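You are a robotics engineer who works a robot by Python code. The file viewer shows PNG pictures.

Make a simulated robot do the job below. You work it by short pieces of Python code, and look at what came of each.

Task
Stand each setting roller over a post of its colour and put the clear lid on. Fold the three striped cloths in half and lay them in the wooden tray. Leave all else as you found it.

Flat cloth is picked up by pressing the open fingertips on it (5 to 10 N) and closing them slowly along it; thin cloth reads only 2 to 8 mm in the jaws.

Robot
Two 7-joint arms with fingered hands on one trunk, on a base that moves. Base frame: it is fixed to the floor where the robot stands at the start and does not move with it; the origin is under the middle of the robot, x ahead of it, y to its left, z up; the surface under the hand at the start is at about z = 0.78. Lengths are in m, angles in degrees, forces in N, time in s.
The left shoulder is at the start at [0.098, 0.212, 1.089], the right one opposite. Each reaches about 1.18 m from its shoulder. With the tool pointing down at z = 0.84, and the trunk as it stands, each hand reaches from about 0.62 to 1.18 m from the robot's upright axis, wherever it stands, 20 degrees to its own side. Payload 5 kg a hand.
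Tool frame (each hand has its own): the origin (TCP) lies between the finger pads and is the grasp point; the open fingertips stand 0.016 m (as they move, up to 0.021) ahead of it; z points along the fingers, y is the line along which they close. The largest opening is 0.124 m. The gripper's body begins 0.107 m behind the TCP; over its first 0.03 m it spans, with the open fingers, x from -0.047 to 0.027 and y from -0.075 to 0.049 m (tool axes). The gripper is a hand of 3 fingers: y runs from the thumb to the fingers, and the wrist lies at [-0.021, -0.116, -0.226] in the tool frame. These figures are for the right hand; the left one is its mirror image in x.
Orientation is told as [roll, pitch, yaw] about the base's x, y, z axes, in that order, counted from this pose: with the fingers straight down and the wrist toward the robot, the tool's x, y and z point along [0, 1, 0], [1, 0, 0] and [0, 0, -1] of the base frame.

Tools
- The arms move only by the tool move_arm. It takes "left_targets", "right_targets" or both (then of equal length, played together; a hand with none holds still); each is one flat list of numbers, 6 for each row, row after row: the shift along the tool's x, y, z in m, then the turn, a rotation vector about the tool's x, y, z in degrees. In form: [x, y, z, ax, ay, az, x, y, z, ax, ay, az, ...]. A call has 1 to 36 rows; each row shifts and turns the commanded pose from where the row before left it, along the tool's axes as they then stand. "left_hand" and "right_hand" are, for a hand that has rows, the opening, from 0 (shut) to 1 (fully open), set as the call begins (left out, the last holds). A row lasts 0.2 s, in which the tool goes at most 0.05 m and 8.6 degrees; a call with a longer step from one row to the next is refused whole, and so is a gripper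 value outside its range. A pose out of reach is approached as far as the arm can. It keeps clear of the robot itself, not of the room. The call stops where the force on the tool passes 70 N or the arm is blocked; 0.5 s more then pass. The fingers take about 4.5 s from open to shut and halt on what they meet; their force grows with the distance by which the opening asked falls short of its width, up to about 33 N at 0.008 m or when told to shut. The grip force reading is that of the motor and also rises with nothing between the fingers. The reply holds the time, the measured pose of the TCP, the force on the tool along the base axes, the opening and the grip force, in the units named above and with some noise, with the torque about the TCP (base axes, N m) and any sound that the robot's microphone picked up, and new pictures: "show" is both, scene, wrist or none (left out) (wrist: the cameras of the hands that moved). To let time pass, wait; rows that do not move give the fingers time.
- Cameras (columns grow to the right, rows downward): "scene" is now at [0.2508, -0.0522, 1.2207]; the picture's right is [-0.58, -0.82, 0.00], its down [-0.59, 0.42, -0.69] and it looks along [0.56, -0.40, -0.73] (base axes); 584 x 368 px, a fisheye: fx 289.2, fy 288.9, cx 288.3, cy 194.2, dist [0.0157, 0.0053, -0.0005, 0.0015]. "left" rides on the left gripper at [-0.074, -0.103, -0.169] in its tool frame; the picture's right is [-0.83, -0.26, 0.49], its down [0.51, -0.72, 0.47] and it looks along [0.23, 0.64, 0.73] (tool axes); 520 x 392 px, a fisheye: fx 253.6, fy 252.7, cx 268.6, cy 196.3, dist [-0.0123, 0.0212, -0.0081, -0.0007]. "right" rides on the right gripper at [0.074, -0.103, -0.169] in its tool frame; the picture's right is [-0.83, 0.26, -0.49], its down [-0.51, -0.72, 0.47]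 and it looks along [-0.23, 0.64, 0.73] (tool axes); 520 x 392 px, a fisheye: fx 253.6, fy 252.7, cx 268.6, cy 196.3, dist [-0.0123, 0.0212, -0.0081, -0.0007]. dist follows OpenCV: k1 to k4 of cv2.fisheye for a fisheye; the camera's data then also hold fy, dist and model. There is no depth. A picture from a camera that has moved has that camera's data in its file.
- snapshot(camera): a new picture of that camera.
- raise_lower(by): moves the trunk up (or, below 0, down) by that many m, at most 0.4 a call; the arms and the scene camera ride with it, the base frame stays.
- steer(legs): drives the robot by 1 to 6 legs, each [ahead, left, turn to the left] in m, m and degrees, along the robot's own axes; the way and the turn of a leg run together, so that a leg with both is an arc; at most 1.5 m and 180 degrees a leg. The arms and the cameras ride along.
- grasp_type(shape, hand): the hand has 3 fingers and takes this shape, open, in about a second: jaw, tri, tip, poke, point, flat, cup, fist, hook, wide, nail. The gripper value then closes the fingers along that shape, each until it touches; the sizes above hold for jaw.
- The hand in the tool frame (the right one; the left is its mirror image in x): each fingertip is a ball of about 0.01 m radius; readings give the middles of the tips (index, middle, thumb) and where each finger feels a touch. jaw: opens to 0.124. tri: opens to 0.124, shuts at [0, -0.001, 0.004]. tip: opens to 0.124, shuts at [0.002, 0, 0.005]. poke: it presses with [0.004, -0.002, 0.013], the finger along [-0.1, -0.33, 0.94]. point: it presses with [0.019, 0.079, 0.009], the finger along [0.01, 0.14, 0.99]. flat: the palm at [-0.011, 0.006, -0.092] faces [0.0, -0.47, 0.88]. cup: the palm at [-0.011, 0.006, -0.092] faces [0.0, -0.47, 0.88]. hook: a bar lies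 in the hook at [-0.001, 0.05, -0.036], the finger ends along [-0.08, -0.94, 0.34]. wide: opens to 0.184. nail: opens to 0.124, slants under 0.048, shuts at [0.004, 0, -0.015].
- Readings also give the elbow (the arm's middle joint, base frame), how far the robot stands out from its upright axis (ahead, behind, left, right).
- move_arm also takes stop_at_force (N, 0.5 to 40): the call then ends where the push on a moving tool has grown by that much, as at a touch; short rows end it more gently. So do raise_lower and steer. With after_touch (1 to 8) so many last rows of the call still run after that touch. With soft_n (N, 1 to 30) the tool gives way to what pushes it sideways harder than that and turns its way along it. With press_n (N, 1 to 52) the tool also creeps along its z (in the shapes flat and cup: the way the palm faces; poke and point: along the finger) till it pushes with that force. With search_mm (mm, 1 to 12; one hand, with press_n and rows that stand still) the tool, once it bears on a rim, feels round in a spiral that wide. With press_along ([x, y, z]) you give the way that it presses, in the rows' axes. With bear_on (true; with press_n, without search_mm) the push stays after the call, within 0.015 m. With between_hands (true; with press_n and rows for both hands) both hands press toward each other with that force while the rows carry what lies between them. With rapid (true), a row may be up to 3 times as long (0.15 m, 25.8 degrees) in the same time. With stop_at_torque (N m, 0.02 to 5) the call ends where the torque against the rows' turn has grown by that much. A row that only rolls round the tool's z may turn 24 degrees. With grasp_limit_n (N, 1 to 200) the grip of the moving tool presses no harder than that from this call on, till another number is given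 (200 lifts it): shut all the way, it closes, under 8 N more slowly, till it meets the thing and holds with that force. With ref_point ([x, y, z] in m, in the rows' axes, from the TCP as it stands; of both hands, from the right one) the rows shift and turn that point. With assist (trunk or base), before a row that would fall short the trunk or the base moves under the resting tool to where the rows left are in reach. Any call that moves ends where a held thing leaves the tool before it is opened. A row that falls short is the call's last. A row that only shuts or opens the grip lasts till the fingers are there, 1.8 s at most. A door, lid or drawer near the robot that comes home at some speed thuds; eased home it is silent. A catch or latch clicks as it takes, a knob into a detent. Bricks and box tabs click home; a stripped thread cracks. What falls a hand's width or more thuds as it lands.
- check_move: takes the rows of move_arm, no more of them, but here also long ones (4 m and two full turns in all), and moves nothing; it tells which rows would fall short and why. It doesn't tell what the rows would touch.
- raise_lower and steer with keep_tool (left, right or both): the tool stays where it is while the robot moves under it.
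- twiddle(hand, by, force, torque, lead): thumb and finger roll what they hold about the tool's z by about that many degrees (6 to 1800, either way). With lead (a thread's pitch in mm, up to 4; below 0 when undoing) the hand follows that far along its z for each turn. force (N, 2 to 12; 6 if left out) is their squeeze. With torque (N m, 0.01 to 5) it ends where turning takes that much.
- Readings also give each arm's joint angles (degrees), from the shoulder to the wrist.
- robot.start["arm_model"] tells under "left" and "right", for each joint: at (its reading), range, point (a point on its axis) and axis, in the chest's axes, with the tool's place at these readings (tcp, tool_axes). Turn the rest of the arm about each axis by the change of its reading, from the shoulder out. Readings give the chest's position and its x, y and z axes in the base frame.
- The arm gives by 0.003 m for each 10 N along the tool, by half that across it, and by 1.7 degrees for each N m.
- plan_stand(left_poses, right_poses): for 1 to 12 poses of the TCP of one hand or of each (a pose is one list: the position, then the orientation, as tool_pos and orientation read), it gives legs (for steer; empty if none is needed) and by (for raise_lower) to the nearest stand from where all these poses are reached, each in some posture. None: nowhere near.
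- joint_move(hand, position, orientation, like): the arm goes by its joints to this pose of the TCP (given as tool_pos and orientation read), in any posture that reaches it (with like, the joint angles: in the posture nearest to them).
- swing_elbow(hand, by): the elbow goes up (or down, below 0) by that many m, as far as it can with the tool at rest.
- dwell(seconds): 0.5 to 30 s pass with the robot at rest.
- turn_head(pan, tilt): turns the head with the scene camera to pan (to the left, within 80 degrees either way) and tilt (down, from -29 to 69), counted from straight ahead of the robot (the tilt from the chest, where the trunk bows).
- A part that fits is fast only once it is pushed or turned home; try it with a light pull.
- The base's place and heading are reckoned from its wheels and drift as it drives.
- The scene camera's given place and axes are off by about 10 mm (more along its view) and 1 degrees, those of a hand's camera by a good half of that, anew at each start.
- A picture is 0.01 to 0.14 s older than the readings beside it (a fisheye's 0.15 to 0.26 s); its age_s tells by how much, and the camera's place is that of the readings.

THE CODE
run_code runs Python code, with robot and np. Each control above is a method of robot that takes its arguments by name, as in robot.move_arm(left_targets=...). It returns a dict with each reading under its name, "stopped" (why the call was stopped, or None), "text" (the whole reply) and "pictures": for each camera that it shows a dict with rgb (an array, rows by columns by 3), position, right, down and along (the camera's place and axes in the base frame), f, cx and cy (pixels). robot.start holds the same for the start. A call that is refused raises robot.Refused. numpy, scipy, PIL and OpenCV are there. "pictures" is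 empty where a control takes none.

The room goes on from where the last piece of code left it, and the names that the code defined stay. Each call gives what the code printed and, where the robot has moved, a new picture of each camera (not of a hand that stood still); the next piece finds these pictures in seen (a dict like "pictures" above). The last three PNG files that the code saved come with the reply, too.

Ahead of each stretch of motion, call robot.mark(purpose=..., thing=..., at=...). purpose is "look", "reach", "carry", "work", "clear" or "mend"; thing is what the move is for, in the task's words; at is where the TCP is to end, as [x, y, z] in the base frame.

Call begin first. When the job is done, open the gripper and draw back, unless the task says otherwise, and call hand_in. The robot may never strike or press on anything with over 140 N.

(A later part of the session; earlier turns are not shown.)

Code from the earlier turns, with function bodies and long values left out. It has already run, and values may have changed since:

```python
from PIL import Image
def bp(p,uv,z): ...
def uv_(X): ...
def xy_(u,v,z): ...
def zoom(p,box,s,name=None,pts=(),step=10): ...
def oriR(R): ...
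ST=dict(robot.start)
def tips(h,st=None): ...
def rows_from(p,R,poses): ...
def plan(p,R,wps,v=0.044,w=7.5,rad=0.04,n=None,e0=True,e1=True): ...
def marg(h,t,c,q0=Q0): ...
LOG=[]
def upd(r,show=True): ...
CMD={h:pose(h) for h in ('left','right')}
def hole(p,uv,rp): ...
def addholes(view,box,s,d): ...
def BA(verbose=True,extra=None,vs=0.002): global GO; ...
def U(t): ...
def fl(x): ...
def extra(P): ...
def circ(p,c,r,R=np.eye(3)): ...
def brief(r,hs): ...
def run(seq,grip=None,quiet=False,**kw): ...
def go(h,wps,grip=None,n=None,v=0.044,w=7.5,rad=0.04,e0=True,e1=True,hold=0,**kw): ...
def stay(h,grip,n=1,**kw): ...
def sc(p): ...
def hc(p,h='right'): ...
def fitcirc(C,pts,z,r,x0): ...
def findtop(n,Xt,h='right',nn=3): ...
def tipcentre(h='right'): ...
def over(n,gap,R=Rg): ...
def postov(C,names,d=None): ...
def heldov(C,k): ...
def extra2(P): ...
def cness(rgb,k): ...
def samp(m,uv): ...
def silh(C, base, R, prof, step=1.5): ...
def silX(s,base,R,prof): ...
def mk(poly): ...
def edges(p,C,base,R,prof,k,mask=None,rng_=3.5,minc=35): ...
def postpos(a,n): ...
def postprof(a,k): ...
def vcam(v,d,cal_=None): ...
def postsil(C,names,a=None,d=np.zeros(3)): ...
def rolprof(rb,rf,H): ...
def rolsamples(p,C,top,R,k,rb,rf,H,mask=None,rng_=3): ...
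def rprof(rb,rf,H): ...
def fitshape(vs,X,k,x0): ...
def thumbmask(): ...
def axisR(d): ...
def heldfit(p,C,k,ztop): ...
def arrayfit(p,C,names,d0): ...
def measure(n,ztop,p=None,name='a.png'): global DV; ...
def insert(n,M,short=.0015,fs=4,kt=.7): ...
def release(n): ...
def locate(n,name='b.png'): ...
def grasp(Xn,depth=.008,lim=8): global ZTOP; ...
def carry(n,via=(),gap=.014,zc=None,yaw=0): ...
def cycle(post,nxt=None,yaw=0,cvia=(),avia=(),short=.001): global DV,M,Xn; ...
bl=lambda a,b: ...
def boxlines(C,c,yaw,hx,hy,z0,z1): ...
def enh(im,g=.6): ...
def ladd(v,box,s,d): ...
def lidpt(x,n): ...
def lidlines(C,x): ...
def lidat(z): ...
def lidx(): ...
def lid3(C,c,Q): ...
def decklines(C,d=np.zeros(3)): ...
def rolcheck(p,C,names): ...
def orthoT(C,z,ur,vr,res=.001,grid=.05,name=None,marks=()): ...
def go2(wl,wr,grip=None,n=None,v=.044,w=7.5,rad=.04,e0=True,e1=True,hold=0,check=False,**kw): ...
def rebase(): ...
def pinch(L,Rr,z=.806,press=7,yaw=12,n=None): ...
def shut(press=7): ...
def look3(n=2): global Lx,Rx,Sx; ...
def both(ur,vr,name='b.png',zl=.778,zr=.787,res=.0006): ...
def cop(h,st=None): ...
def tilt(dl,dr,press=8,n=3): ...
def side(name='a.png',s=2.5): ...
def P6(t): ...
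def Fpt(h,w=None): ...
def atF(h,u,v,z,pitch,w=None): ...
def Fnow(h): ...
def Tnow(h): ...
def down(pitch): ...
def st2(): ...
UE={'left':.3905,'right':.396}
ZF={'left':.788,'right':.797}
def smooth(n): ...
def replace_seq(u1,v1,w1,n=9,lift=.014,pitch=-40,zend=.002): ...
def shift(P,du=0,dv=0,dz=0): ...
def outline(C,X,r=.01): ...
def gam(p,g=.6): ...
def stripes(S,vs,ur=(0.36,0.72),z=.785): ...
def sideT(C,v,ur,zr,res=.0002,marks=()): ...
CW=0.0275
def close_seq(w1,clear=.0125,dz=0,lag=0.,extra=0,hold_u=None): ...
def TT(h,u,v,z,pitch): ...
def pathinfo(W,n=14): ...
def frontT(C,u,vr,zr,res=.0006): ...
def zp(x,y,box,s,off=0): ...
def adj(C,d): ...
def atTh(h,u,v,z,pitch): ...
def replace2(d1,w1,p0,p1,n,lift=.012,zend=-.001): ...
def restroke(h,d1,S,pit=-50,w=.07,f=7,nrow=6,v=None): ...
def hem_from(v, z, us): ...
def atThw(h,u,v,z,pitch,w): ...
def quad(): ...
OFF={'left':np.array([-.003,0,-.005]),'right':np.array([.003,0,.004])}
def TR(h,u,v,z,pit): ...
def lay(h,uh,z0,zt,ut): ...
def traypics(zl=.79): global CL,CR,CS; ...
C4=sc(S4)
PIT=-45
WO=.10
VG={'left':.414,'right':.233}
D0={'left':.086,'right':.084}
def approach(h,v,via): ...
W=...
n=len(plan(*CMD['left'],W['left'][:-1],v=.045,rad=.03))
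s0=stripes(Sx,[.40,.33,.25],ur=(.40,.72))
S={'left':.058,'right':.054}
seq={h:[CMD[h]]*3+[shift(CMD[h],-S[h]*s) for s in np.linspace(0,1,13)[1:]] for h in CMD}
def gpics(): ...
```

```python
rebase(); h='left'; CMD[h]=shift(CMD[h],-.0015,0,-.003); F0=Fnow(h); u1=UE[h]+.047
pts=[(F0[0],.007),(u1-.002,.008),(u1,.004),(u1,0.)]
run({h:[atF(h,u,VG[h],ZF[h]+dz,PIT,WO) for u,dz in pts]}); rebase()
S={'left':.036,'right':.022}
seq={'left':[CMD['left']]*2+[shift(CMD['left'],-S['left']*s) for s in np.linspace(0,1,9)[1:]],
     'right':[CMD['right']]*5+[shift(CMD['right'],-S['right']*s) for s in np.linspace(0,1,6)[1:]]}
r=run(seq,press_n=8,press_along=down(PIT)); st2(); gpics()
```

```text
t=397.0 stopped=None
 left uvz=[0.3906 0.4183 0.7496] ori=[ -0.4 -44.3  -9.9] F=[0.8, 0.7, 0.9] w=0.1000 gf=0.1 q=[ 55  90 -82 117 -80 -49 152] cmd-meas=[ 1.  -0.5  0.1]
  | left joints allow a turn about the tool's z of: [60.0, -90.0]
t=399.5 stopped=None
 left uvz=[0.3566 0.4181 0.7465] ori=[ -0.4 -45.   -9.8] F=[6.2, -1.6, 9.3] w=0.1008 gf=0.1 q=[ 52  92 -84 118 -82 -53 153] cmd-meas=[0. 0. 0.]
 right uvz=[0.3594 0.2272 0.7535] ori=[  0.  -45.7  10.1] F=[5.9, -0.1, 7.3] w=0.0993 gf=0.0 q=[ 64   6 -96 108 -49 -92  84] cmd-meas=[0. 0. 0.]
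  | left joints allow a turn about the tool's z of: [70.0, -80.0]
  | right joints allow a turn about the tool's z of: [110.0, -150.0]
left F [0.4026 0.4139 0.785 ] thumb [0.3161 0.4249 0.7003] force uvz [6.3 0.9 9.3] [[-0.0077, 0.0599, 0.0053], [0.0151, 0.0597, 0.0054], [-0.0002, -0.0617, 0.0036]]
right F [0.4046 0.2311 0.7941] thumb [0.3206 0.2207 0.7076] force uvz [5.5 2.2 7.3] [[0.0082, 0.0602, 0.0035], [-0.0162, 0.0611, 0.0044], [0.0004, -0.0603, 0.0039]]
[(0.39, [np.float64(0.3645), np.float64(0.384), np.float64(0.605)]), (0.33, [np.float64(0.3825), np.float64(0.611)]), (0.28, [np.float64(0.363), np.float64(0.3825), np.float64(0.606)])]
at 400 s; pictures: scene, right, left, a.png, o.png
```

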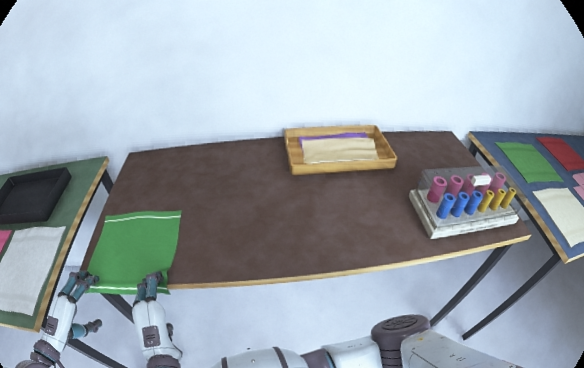

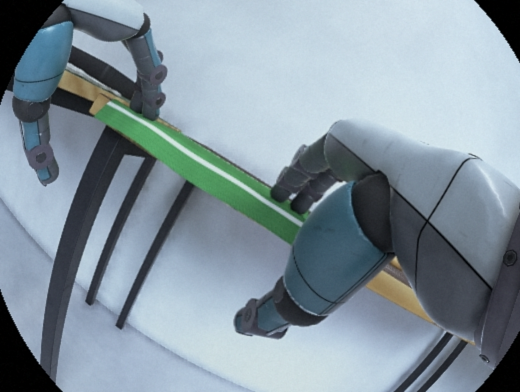

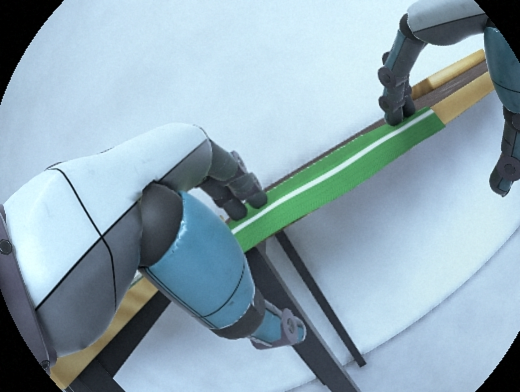

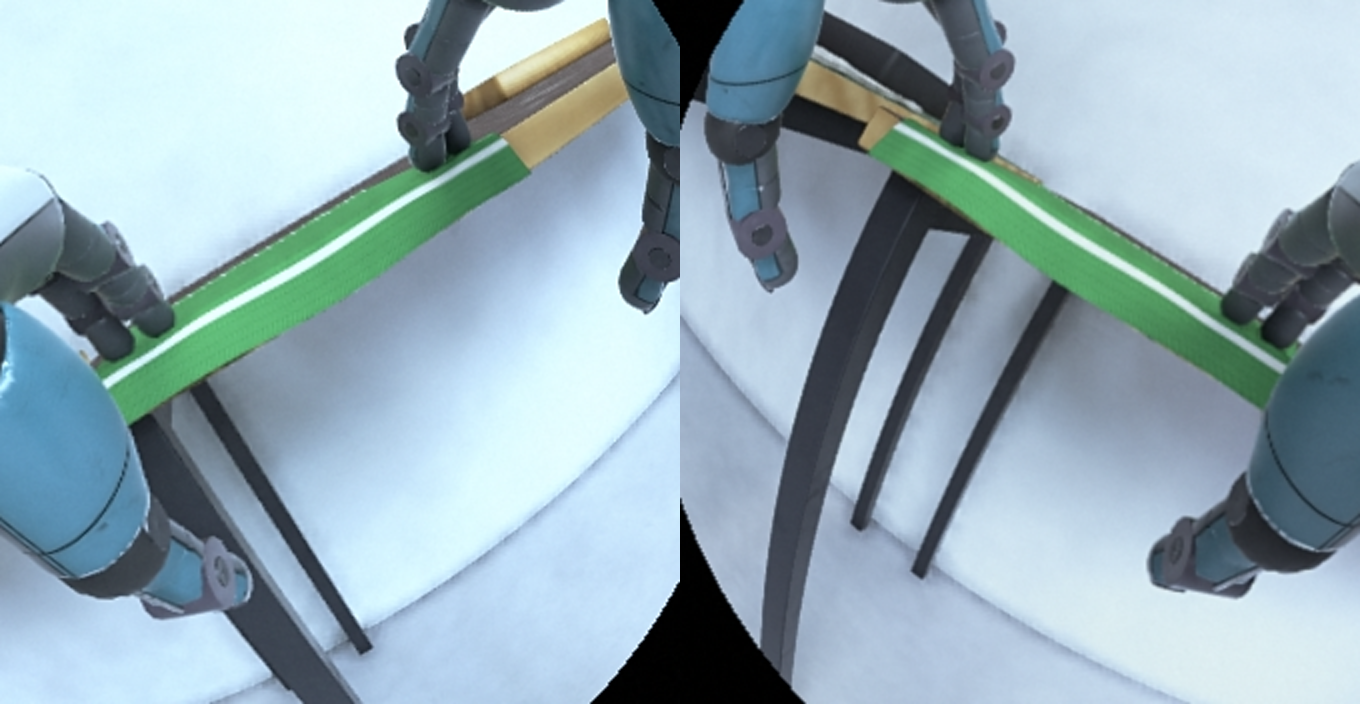

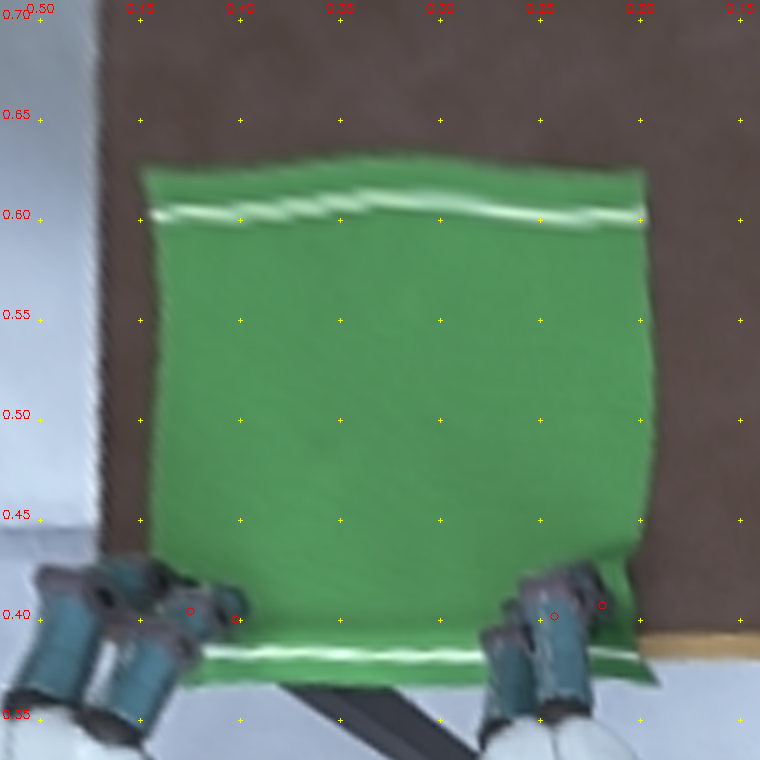

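```python
look3(6); CL,CR,CS=hc(Lx,'left'),hc(Rx),sc(Sx); CLa,CRa=adj(CL,(.003,0,.006)),adj(CR,(-.003,0,-.004))
pts=[outline(CS,t+xy_(*(-OFF[h]))) for h in CMD for t in tips(h)]
Image.fromarray(zoom(gam(Sx),(60,262,195,345),10,pts=pts)).save('s.png')
Image.fromarray(np.hstack([frontT(C,.381,(.18,.47),(.72,.82),.0004) for C in (CLa,CRa)])).save('a.png')
for z in (.765,.76,.755): print(z,hem_from(.39,z,.3675),hem_from(.28,z,.367))
# each hand's thumb as the other hand's camera sees it
Image.fromarray(np.hstack([zoom(gam(Lx),(470,150,520,210),10,pts=[outline(CLa,tips('right')[2]-xy_(*OFF['right']))]),zoom(gam(Rx),(20,140,70,200),10,pts=[outline(CRa,tips('left')[2]-xy_(*OFF['left']))])])).save('b.png')
```

```text
0.765 [0.3777 0.4057 0.765 ] [0.3772 0.2918 0.765 ]
0.76 [0.3803 0.4096 0.76  ] [0.3797 0.2947 0.76  ]
0.755 [0.3828 0.4135 0.755 ] [0.3823 0.2977 0.755 ]
at 400 s; pictures: s.png, a.png, b.png
```

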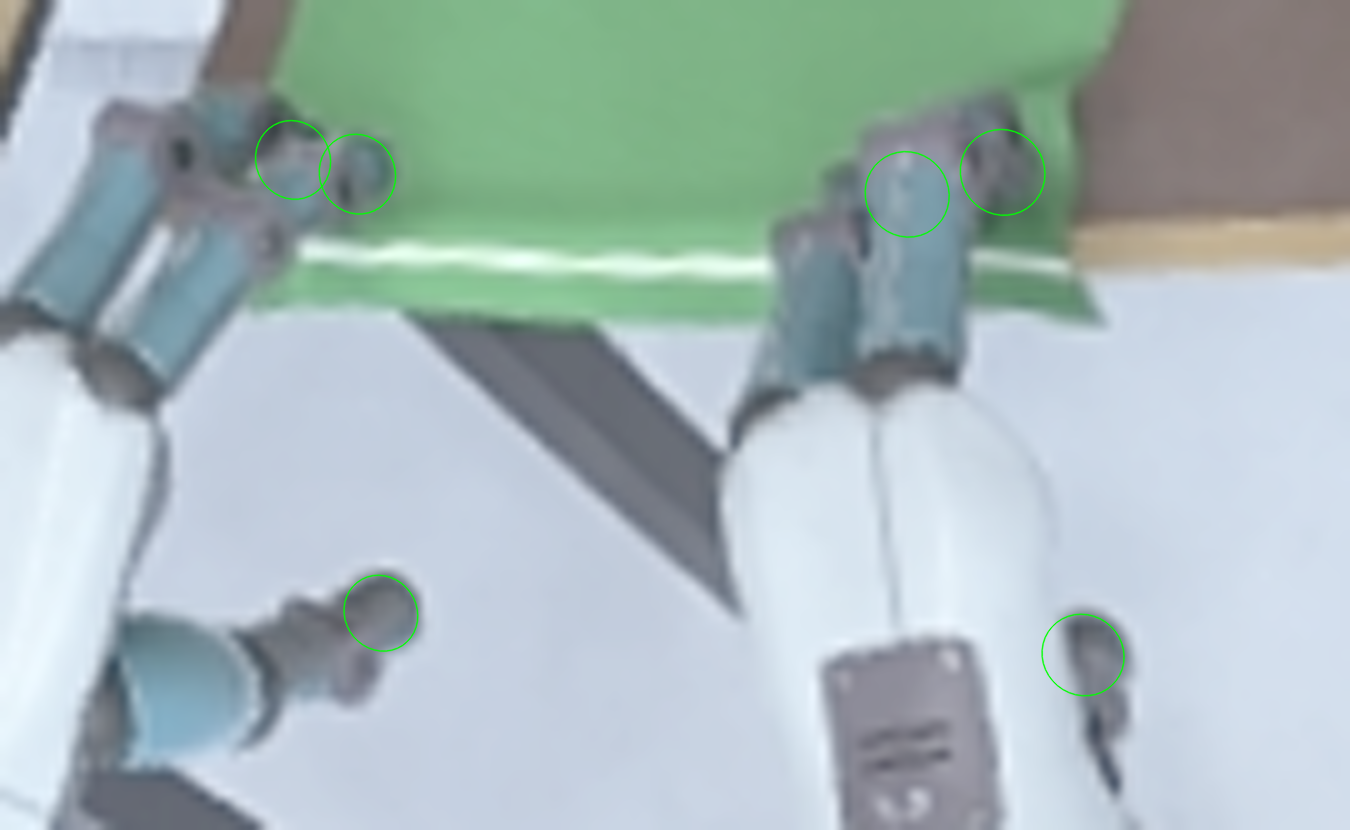

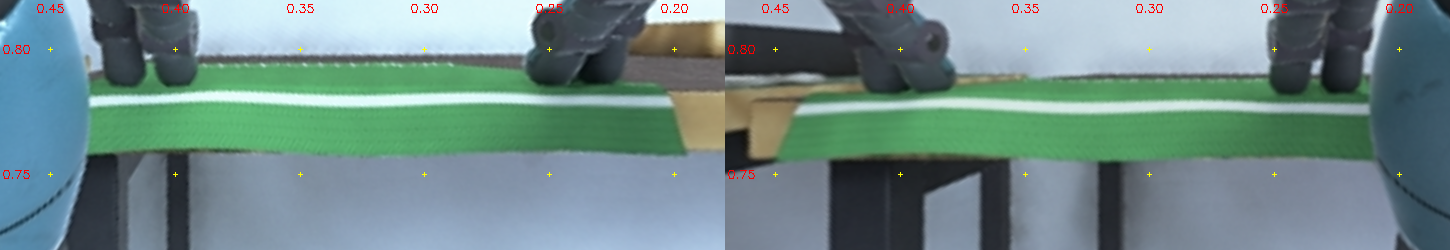

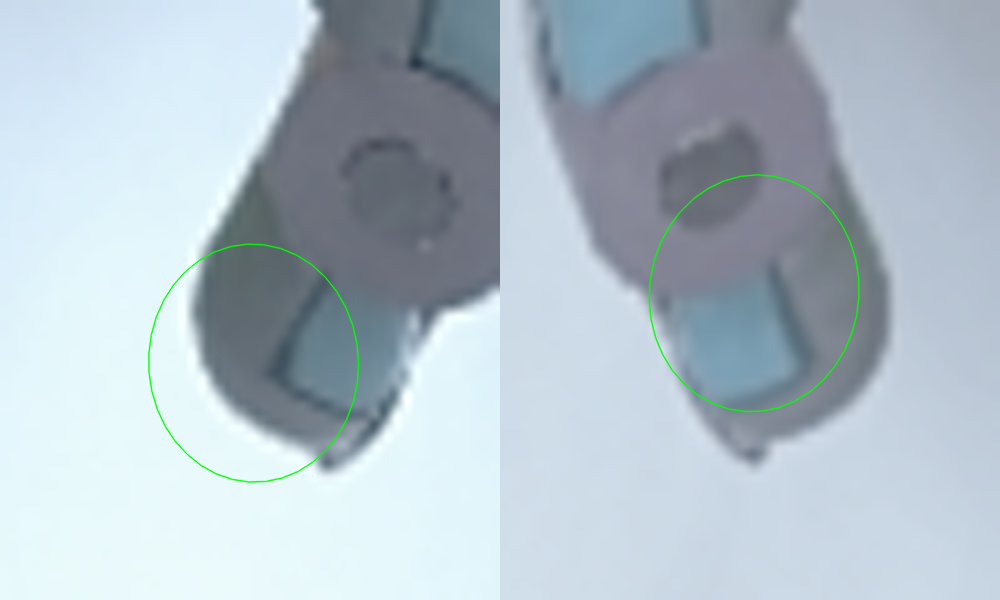

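```python
rebase()
CMD['left']=shift(CMD['left'],-.0015,0,-.003); CMD['right']=shift(CMD['right'],-.0015,0,-.0022)
UE={'left':.390,'right':.3955}; UND={'left':.752,'right':.7615}
VT={'left':.417,'right':.231}; seq={}
for h in CMD:
    T0=Tnow(h); w0=ST[h+'_grip_width']; ps=[]; s=np.r_[0.02,smooth(7),1]
    for i in range(9):
        w=w0-CW*.2*(i+1); pit=-45-7*s[i]; D=w+.021
        zt=UND[h]+.024+.0155-D*np.sin(np.radians(-pit))+(.002 if i<7 else 0)
        zt=min(zt,UND[h]-.019) if i>=7 else zt
        ut=T0[0]+.004*(i+1)*(1-s[i])+s[i]*(UE[h]+.009-T0[0])
        ps.append(atThw(h,ut,T0[1]+s[i]*(VT[h]-T0[1]),zt,pit,w))
    for j,(du,dz) in enumerate(((.002,-.0148),(-.0065,-.0102),(-.0115,-.0045),(-.0135,.002))):
        w=max(.03,w0-CW*.2*(10+j)); ps.append(atThw(h,UE[h]+du,VT[h],UND[h]+dz,-52-(j+1)*1.0,w))
    seq[h]=ps
    print(h,[(uv_(P+R@np.array([0,-(max(.03,w0-CW*.2*(i+1))/2+.0105),.004]))[[0,2]]-[UE[h],UND[h]]).round(3).tolist() for i,(P,R) in enumerate(ps)])
    print('  F',[round(uv_(P+R@Fpt(h,max(.03,w0-CW*.2*(i+1))))[2]-UND[h]-.035,4) for i,(P,R) in enumerate(ps)])
c=robot.check_move(**{h+'_targets':rows_from(*CMD[h],seq[h]) for h in seq})['text']; print(c[:80])
if 'every row' in c:
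    robot.mark(purpose='reach',thing='green striped cloth',at=list(map(float,seq['right'][-1][0])))
    r=run(seq,{h:.03/.124 for h in CMD}); st2(); quad(); Image.fromarray(zoom(Sx,(60,255,200,335),8)).save('s.png')
```

```text
left [[-0.068, -0.041], [-0.062, -0.037], [-0.048, -0.035], [-0.032, -0.032], [-0.016, -0.03], [-0.003, -0.027], [0.006, -0.024], [0.009, -0.022], [0.009, -0.019], [0.002, -0.015], [-0.006, -0.01], [-0.012, -0.004], [-0.014, 0.002]]
  F [np.float64(0.0053), np.float64(0.0053), np.float64(0.0053), np.float64(0.0053), np.float64(0.0053), np.float64(0.0053), np.float64(0.0053), np.float64(0.0033), np.float64(0.0018), np.float64(0.0024), np.float64(0.0032), np.float64(0.0051), np.float64(0.0081)]
right [[-0.069, -0.04], [-0.063, -0.036], [-0.049, -0.034], [-0.032, -0.031], [-0.016, -0.029], [-0.003, -0.026], [0.006, -0.023], [0.009, -0.021], [0.009, -0.019], [0.002, -0.015], [-0.007, -0.01], [-0.012, -0.004], [-0.014, 0.002]]
  F [np.float64(0.0053), np.float64(0.0053), np.float64(0.0053), np.float64(0.0053), np.float64(0.0053), np.float64(0.0053), np.float64(0.0053), np.float64(0.0033), np.float64(0.0006), np.float64(0.0012), np.float64(0.002), np.float64(0.0038), np.float64(0.0081)]
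every row is in reach
left fingertips at the last pose, as now bent (base frame)
t=403.0 stopped=None
 left uvz=[0.3868 0.4155 0.7756] ori=[ -0.2 -55.3  -9.6] F=[0.9, 0.9, 1.1] w=0.0362 gf=0.0 q=[ 52  89 -82 116 -87 -61 155] cmd-meas=[ 0.3 -0.5  1.8]
 right uvz=[0.3922 0.2329 0.7841] ori=[ -0.1 -55.3  10.1] F=[0.7, 1.7, -1.2] w=0.0293 gf=0.2 q=[ 68   6 -97 105 -56 -90  87] cmd-meas=[ 0.5 -0.2  2.8]
  | left joints allow a turn about the tool's z of: [80.0, -60.0]
  | right joints allow a turn about the tool's z of: [130.0, -260.0]
left F [0.4055 0.4157 0.7937] thumb [0.371  0.4183 0.746 ] force uvz [0.5 1.2 1.1] [[-0.0073, 0.0259, 0.0047], [0.0141, 0.0247, 0.0049], [0.0002, -0.0335, 0.0036]]
right F [0.4103 0.2327 0.8003] thumb [0.3805 0.2312 0.7619] force uvz [-0.   1.8 -1.2] [[0.0085, 0.0226, 0.0058], [-0.0152, 0.0242, 0.005], [0.0004, -0.025, 0.0029]]
at 404 s; pictures: scene, right, left, a.png, b.png, s.png
```

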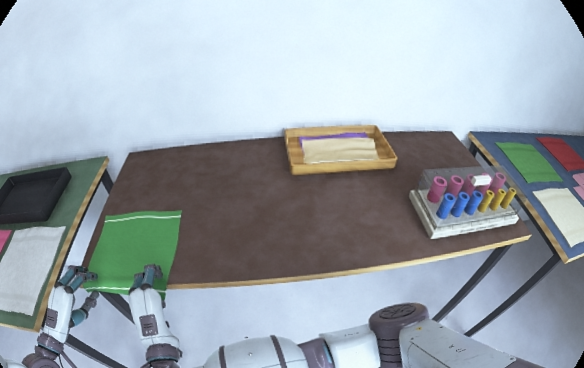

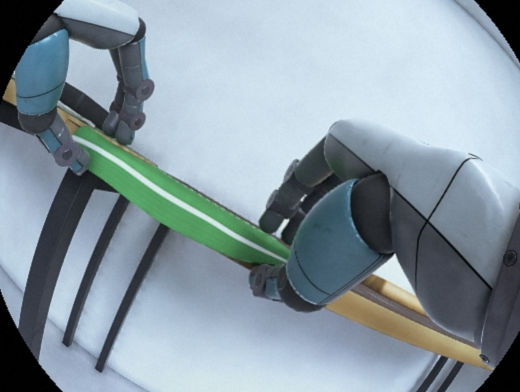

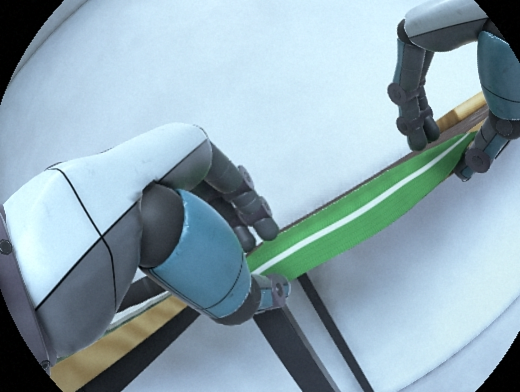

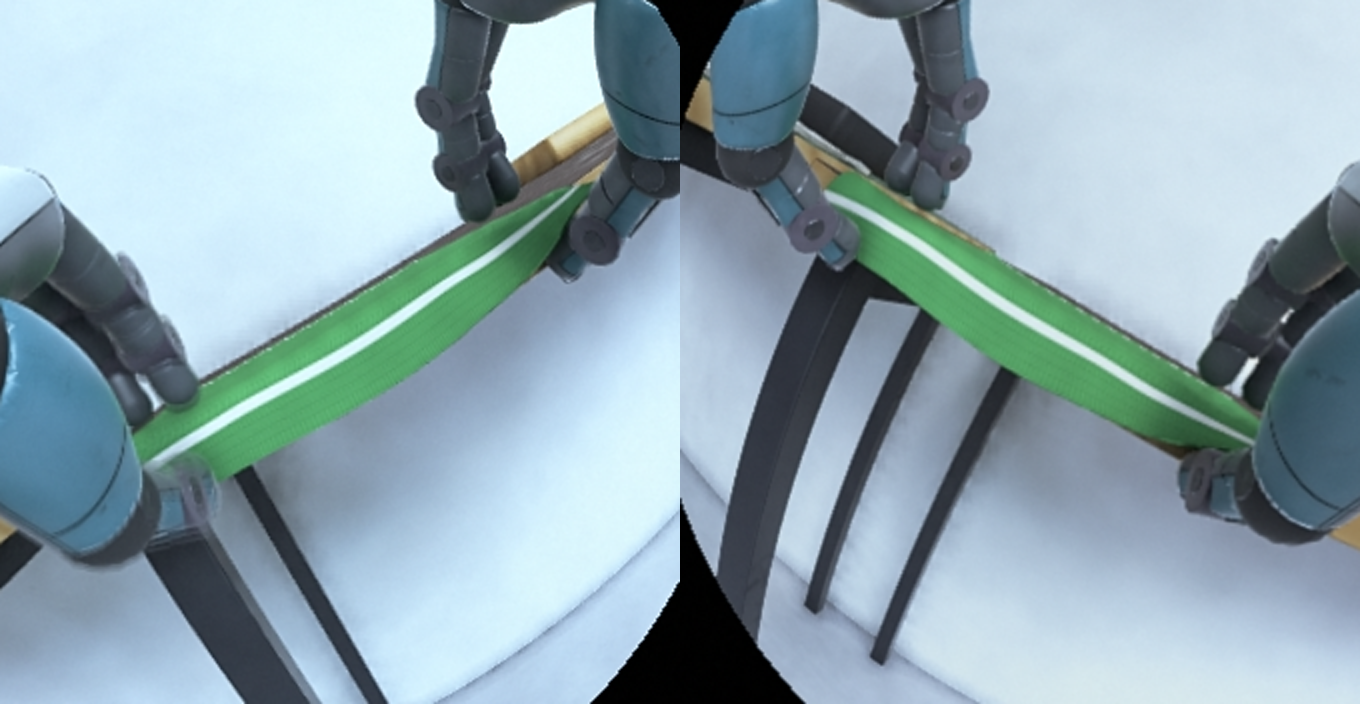

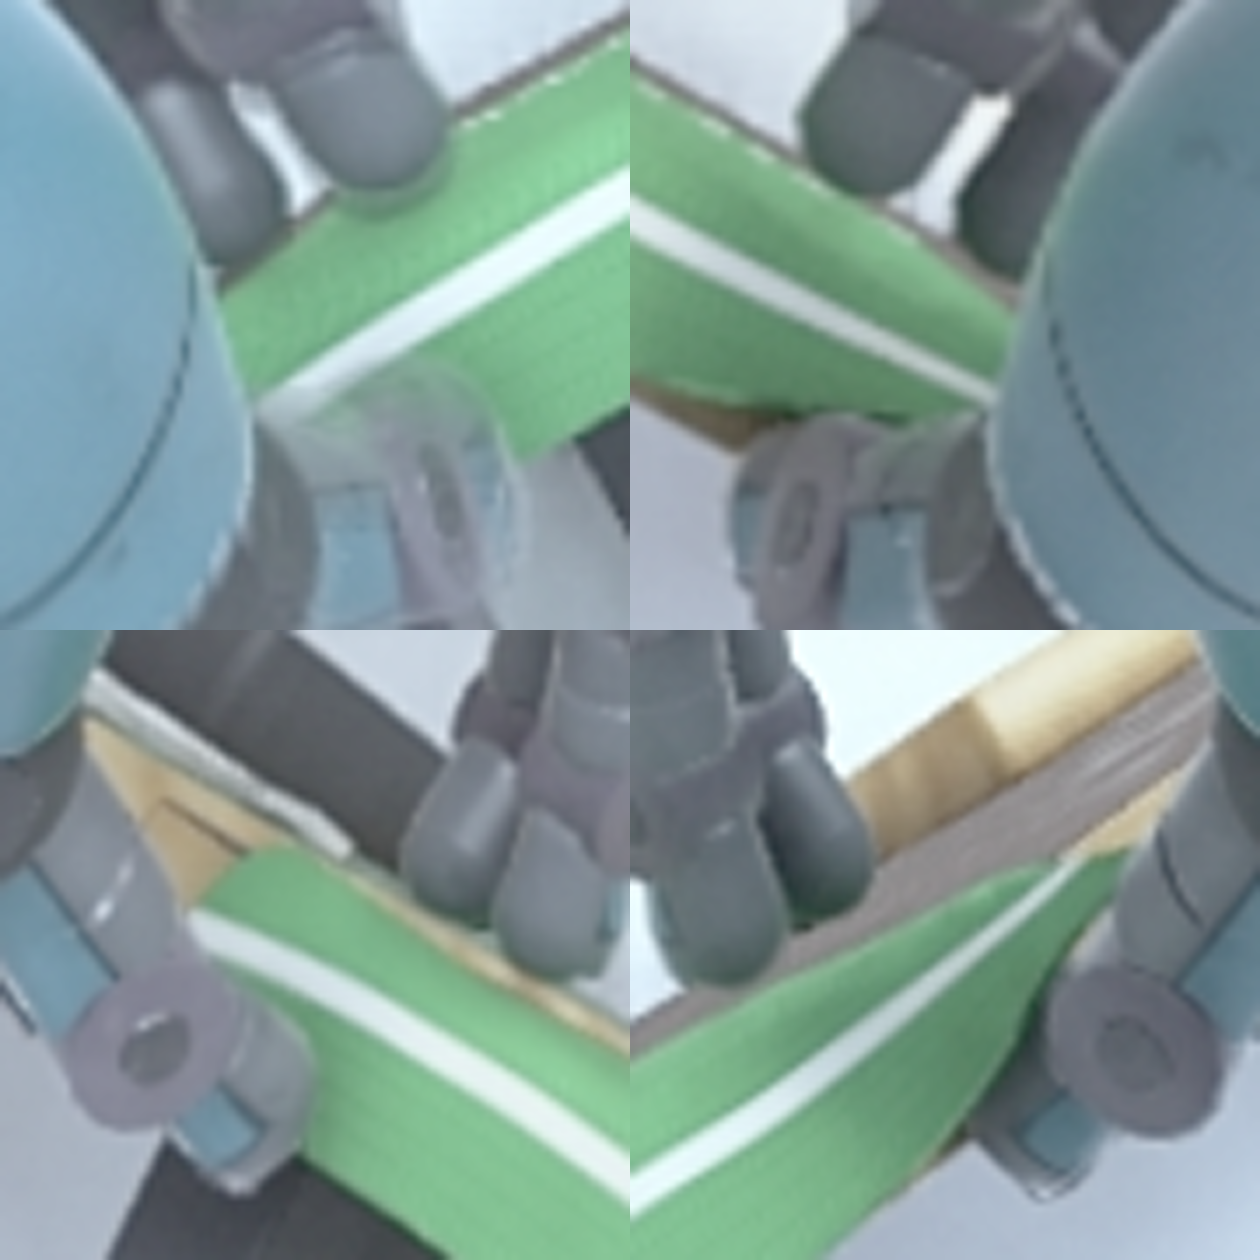

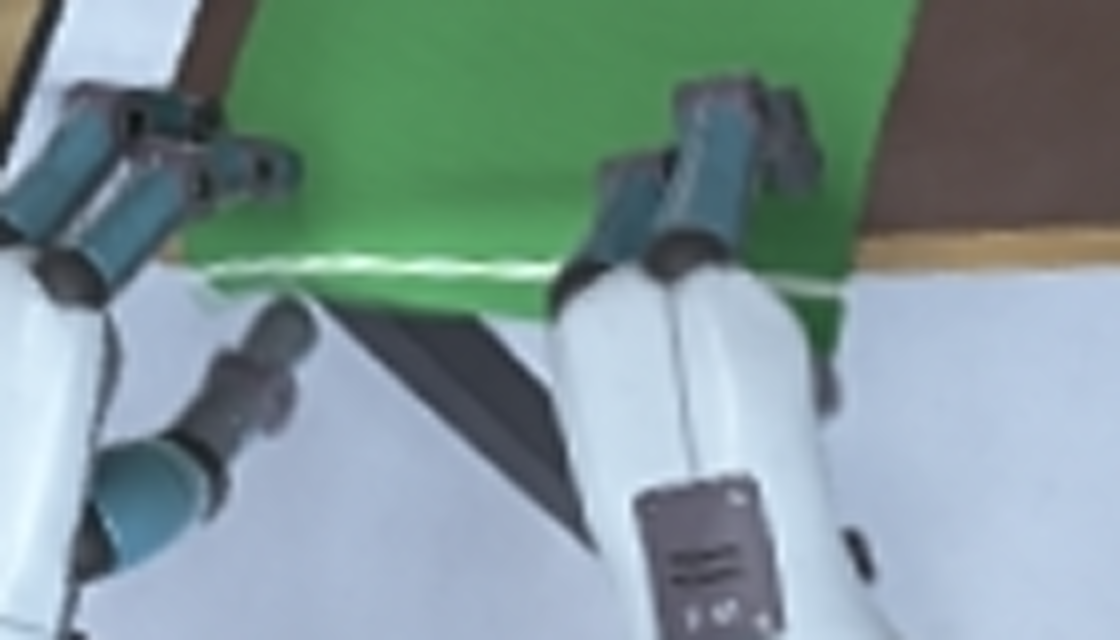

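```python
quad(); CL,CR,CS=hc(Lx,'left'),hc(Rx),sc(Sx); CLa,CRa=adj(CL,(.003,0,.006)),adj(CR,(-.003,0,-.004))
Image.fromarray(np.hstack([frontT(C,.389,(.30,.48),(.72,.82),.00025) for C in (CLa,CRa)])).save('a.png')
Image.fromarray(zoom(Sx,(60,270,130,310),16)).save('s.png')
print(LOG[-1][:900])
```

```text
clock: 403.0
left_tool_pos: [0.5168, 0.2349, 0.7756]
left_orientation: [-0.2, -55.3, -32.2]
left_ft_force: [0.9, 0.9, 1.1]
left_torque: [0.12, 0.22, -0.25]
left_grip_width: 0.0362
left_gripper_force: 0.0
left_shape: jaw
left_fingertips: [[-0.0073, 0.0259, 0.0047], [0.0141, 0.0247, 0.0049], [0.0002, -0.0335, 0.0036]]
left_joint angles: [51.7, 89.1, -82.2, 115.8, -86.7, -61.2, 155.3]
left_elbow: [0.1921, 0.619, 1.165]
right_tool_pos: [0.4516, 0.0643, 0.7841]
right_orientation: [-0.1, -55.3, -12.5]
right_ft_force: [0.7, 1.7, -1.2]
right_torque: [0.0, -0.21, -0.26]
right_grip_width: 0.0293
right_gripper_force: 0.2
right_shape: jaw
right_fingertips: [[0.0085, 0.0226, 0.0058], [-0.0152, 0.0242, 0.005], [0.0004, -0.025, 0.0029]]
right_joint angles: [67.5, 6.0, -96.7, 105.0, -55.5, -90.5, 86.7]
right_elbow: [0.0891, -0.33, 0.821]
left joints allow a turn about the tool's z of: [80.0, -60.0]
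righ
at 404 s; pictures: b.png, a.png, s.png
```

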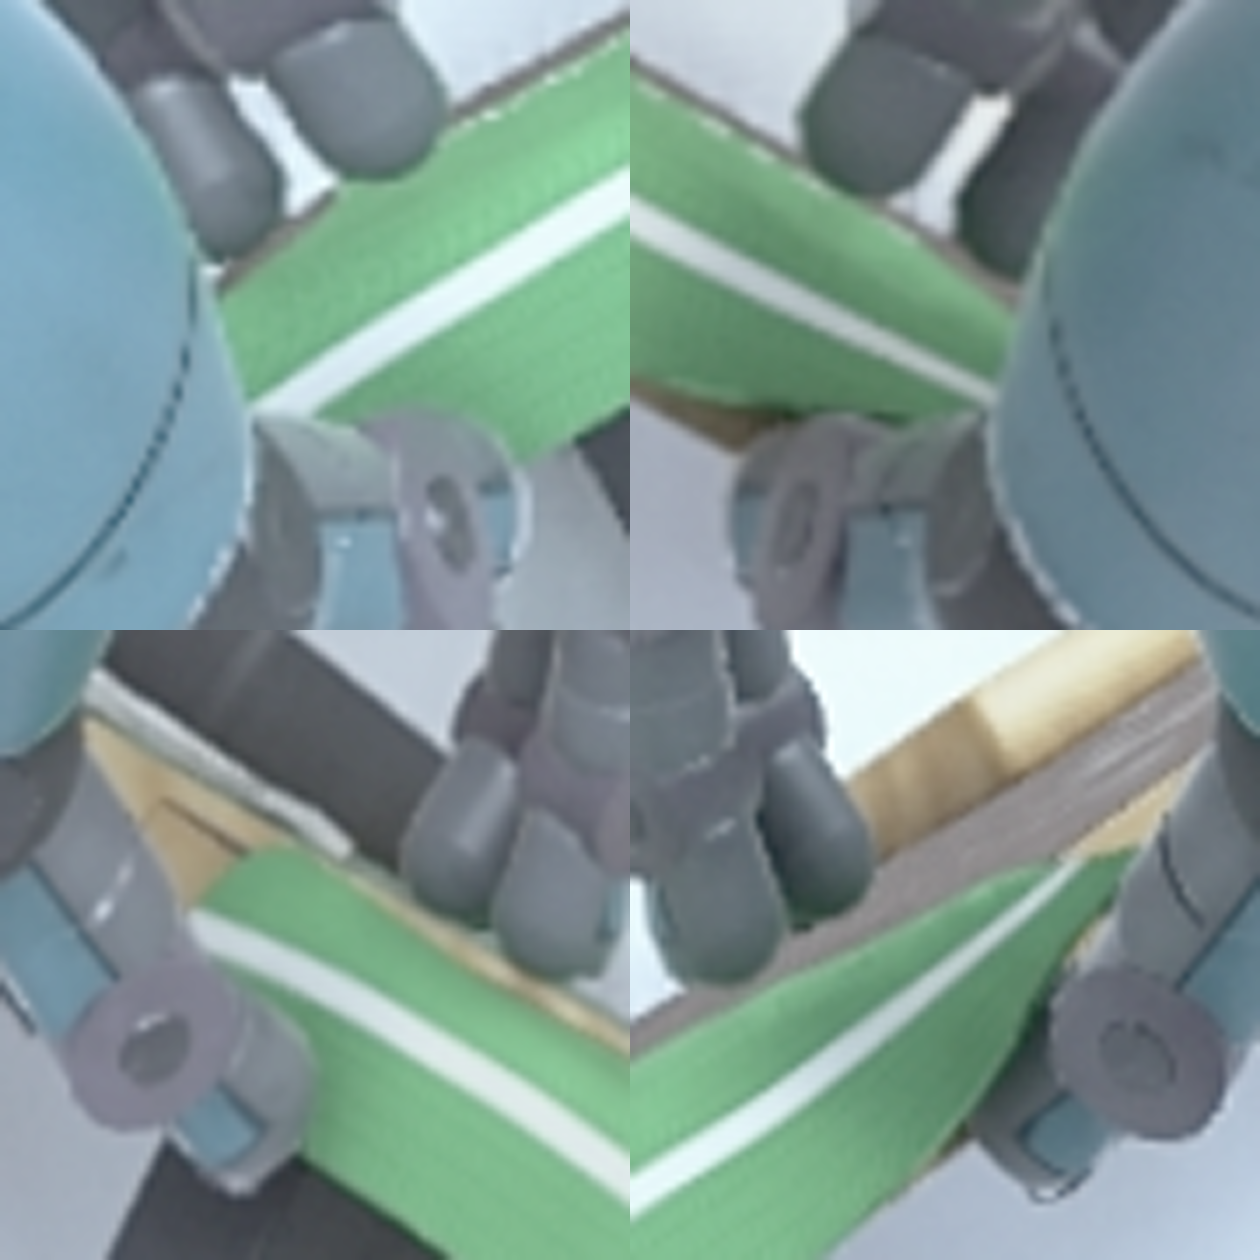

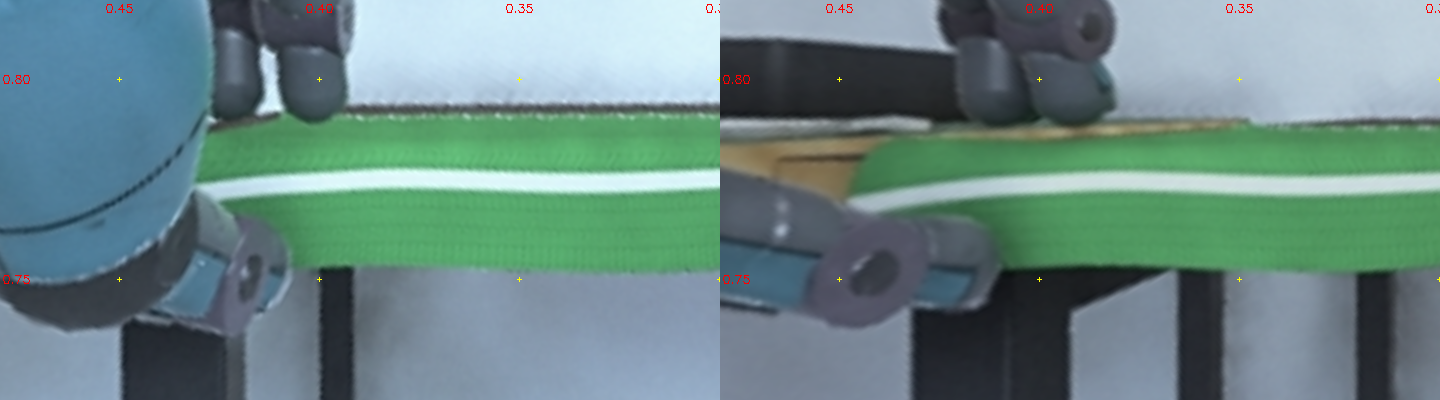

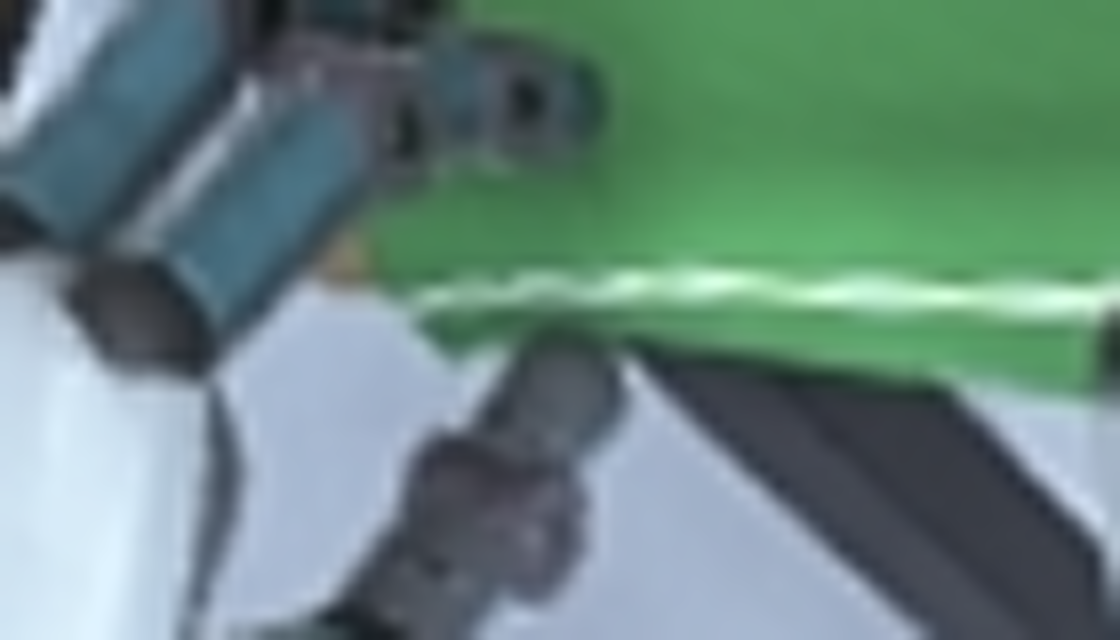

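```python
rebase(); h='left'; w=.055; v=.413
pl=[(-.018,-.012,-58,.0365,.416),(-.021,-.022,-62,.042,.415),(-.021,-.028,-66,.0475,.414),(-.016,-.031,-68,.053,v),(.002,-.031,-68,w,v),(.017,-.031,-68,w,v),(.020,-.027,-68,w,v),
    (.014,-.0215,-68,w,v),(.007,-.0175,-68,w,v),(.000,-.0145,-68,w,v),(-.007,-.010,-67,w,v),(-.012,-.004,-65,w,v),(-.0135,.003,-62,w,v)]
ps=[atThw(h,UE[h]+du,vv,UND[h]+dz,pit,ww) for du,dz,pit,ww,vv in pl]
print('F',[round(uv_(P+R@Fpt(h,q[3]))[2]-UND[h]-.035,4) for q,(P,R) in zip(pl,ps)])
c=robot.check_move(left_targets=rows_from(*CMD[h],ps))['text']; print(c[:200])
if 'every row' in c:
    robot.mark(purpose='mend',thing='green striped cloth',at=list(map(float,ps[-1][0])))
    r=run({h:ps},{h:w/.124}); st2(); quad(); Image.fromarray(zoom(Sx,(60,255,200,335),8)).save('s.png')
```

```text
F [np.float64(0.0006), np.float64(-0.0025), np.float64(-0.0015), np.float64(0.0016), np.float64(0.0034), np.float64(0.0034), np.float64(0.0074), np.float64(0.0129), np.float64(0.0169), np.float64(0.0199), np.float64(0.0239), np.float64(0.0288), np.float64(0.034)]
every row is in reach
left fingertips at the last pose, as now bent (base frame): [[0.528, 0.213, 0.809], [0.54, 0.233, 0.809], [0.511, 0.233, 0.766]]
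t=407.1 stopped=None
 left uvz=[0.3911 0.4104 0.7899] ori=[ -0.1 -62.1  -9.9] F=[1.0, 0.9, 0.7] w=0.0527 gf=0.0 q=[ 50  87 -81 114 -90 -68 156] cmd-meas=[-0.4  0.3  0.5]
  | left joints allow a turn about the tool's z of: [90.0, -50.0]
left F [0.4133 0.4103 0.8207] thumb [0.3767 0.4125 0.7549] force uvz [0.6 1.2 0.7] [[-0.0079, 0.0372, 0.0046], [0.0154, 0.0376, 0.0052], [-0.0004, -0.0378, 0.0035]]
right F [0.4108 0.2331 0.8012] thumb [0.3798 0.2316 0.7607] force uvz [-0.1  1.9 -1.3] [[0.0088, 0.0245, 0.0052], [-0.0149, 0.0248, 0.0054], [0.0009, -0.0261, 0.0031]]
at 407 s; pictures: scene, left, a.png, b.png, s.png
```

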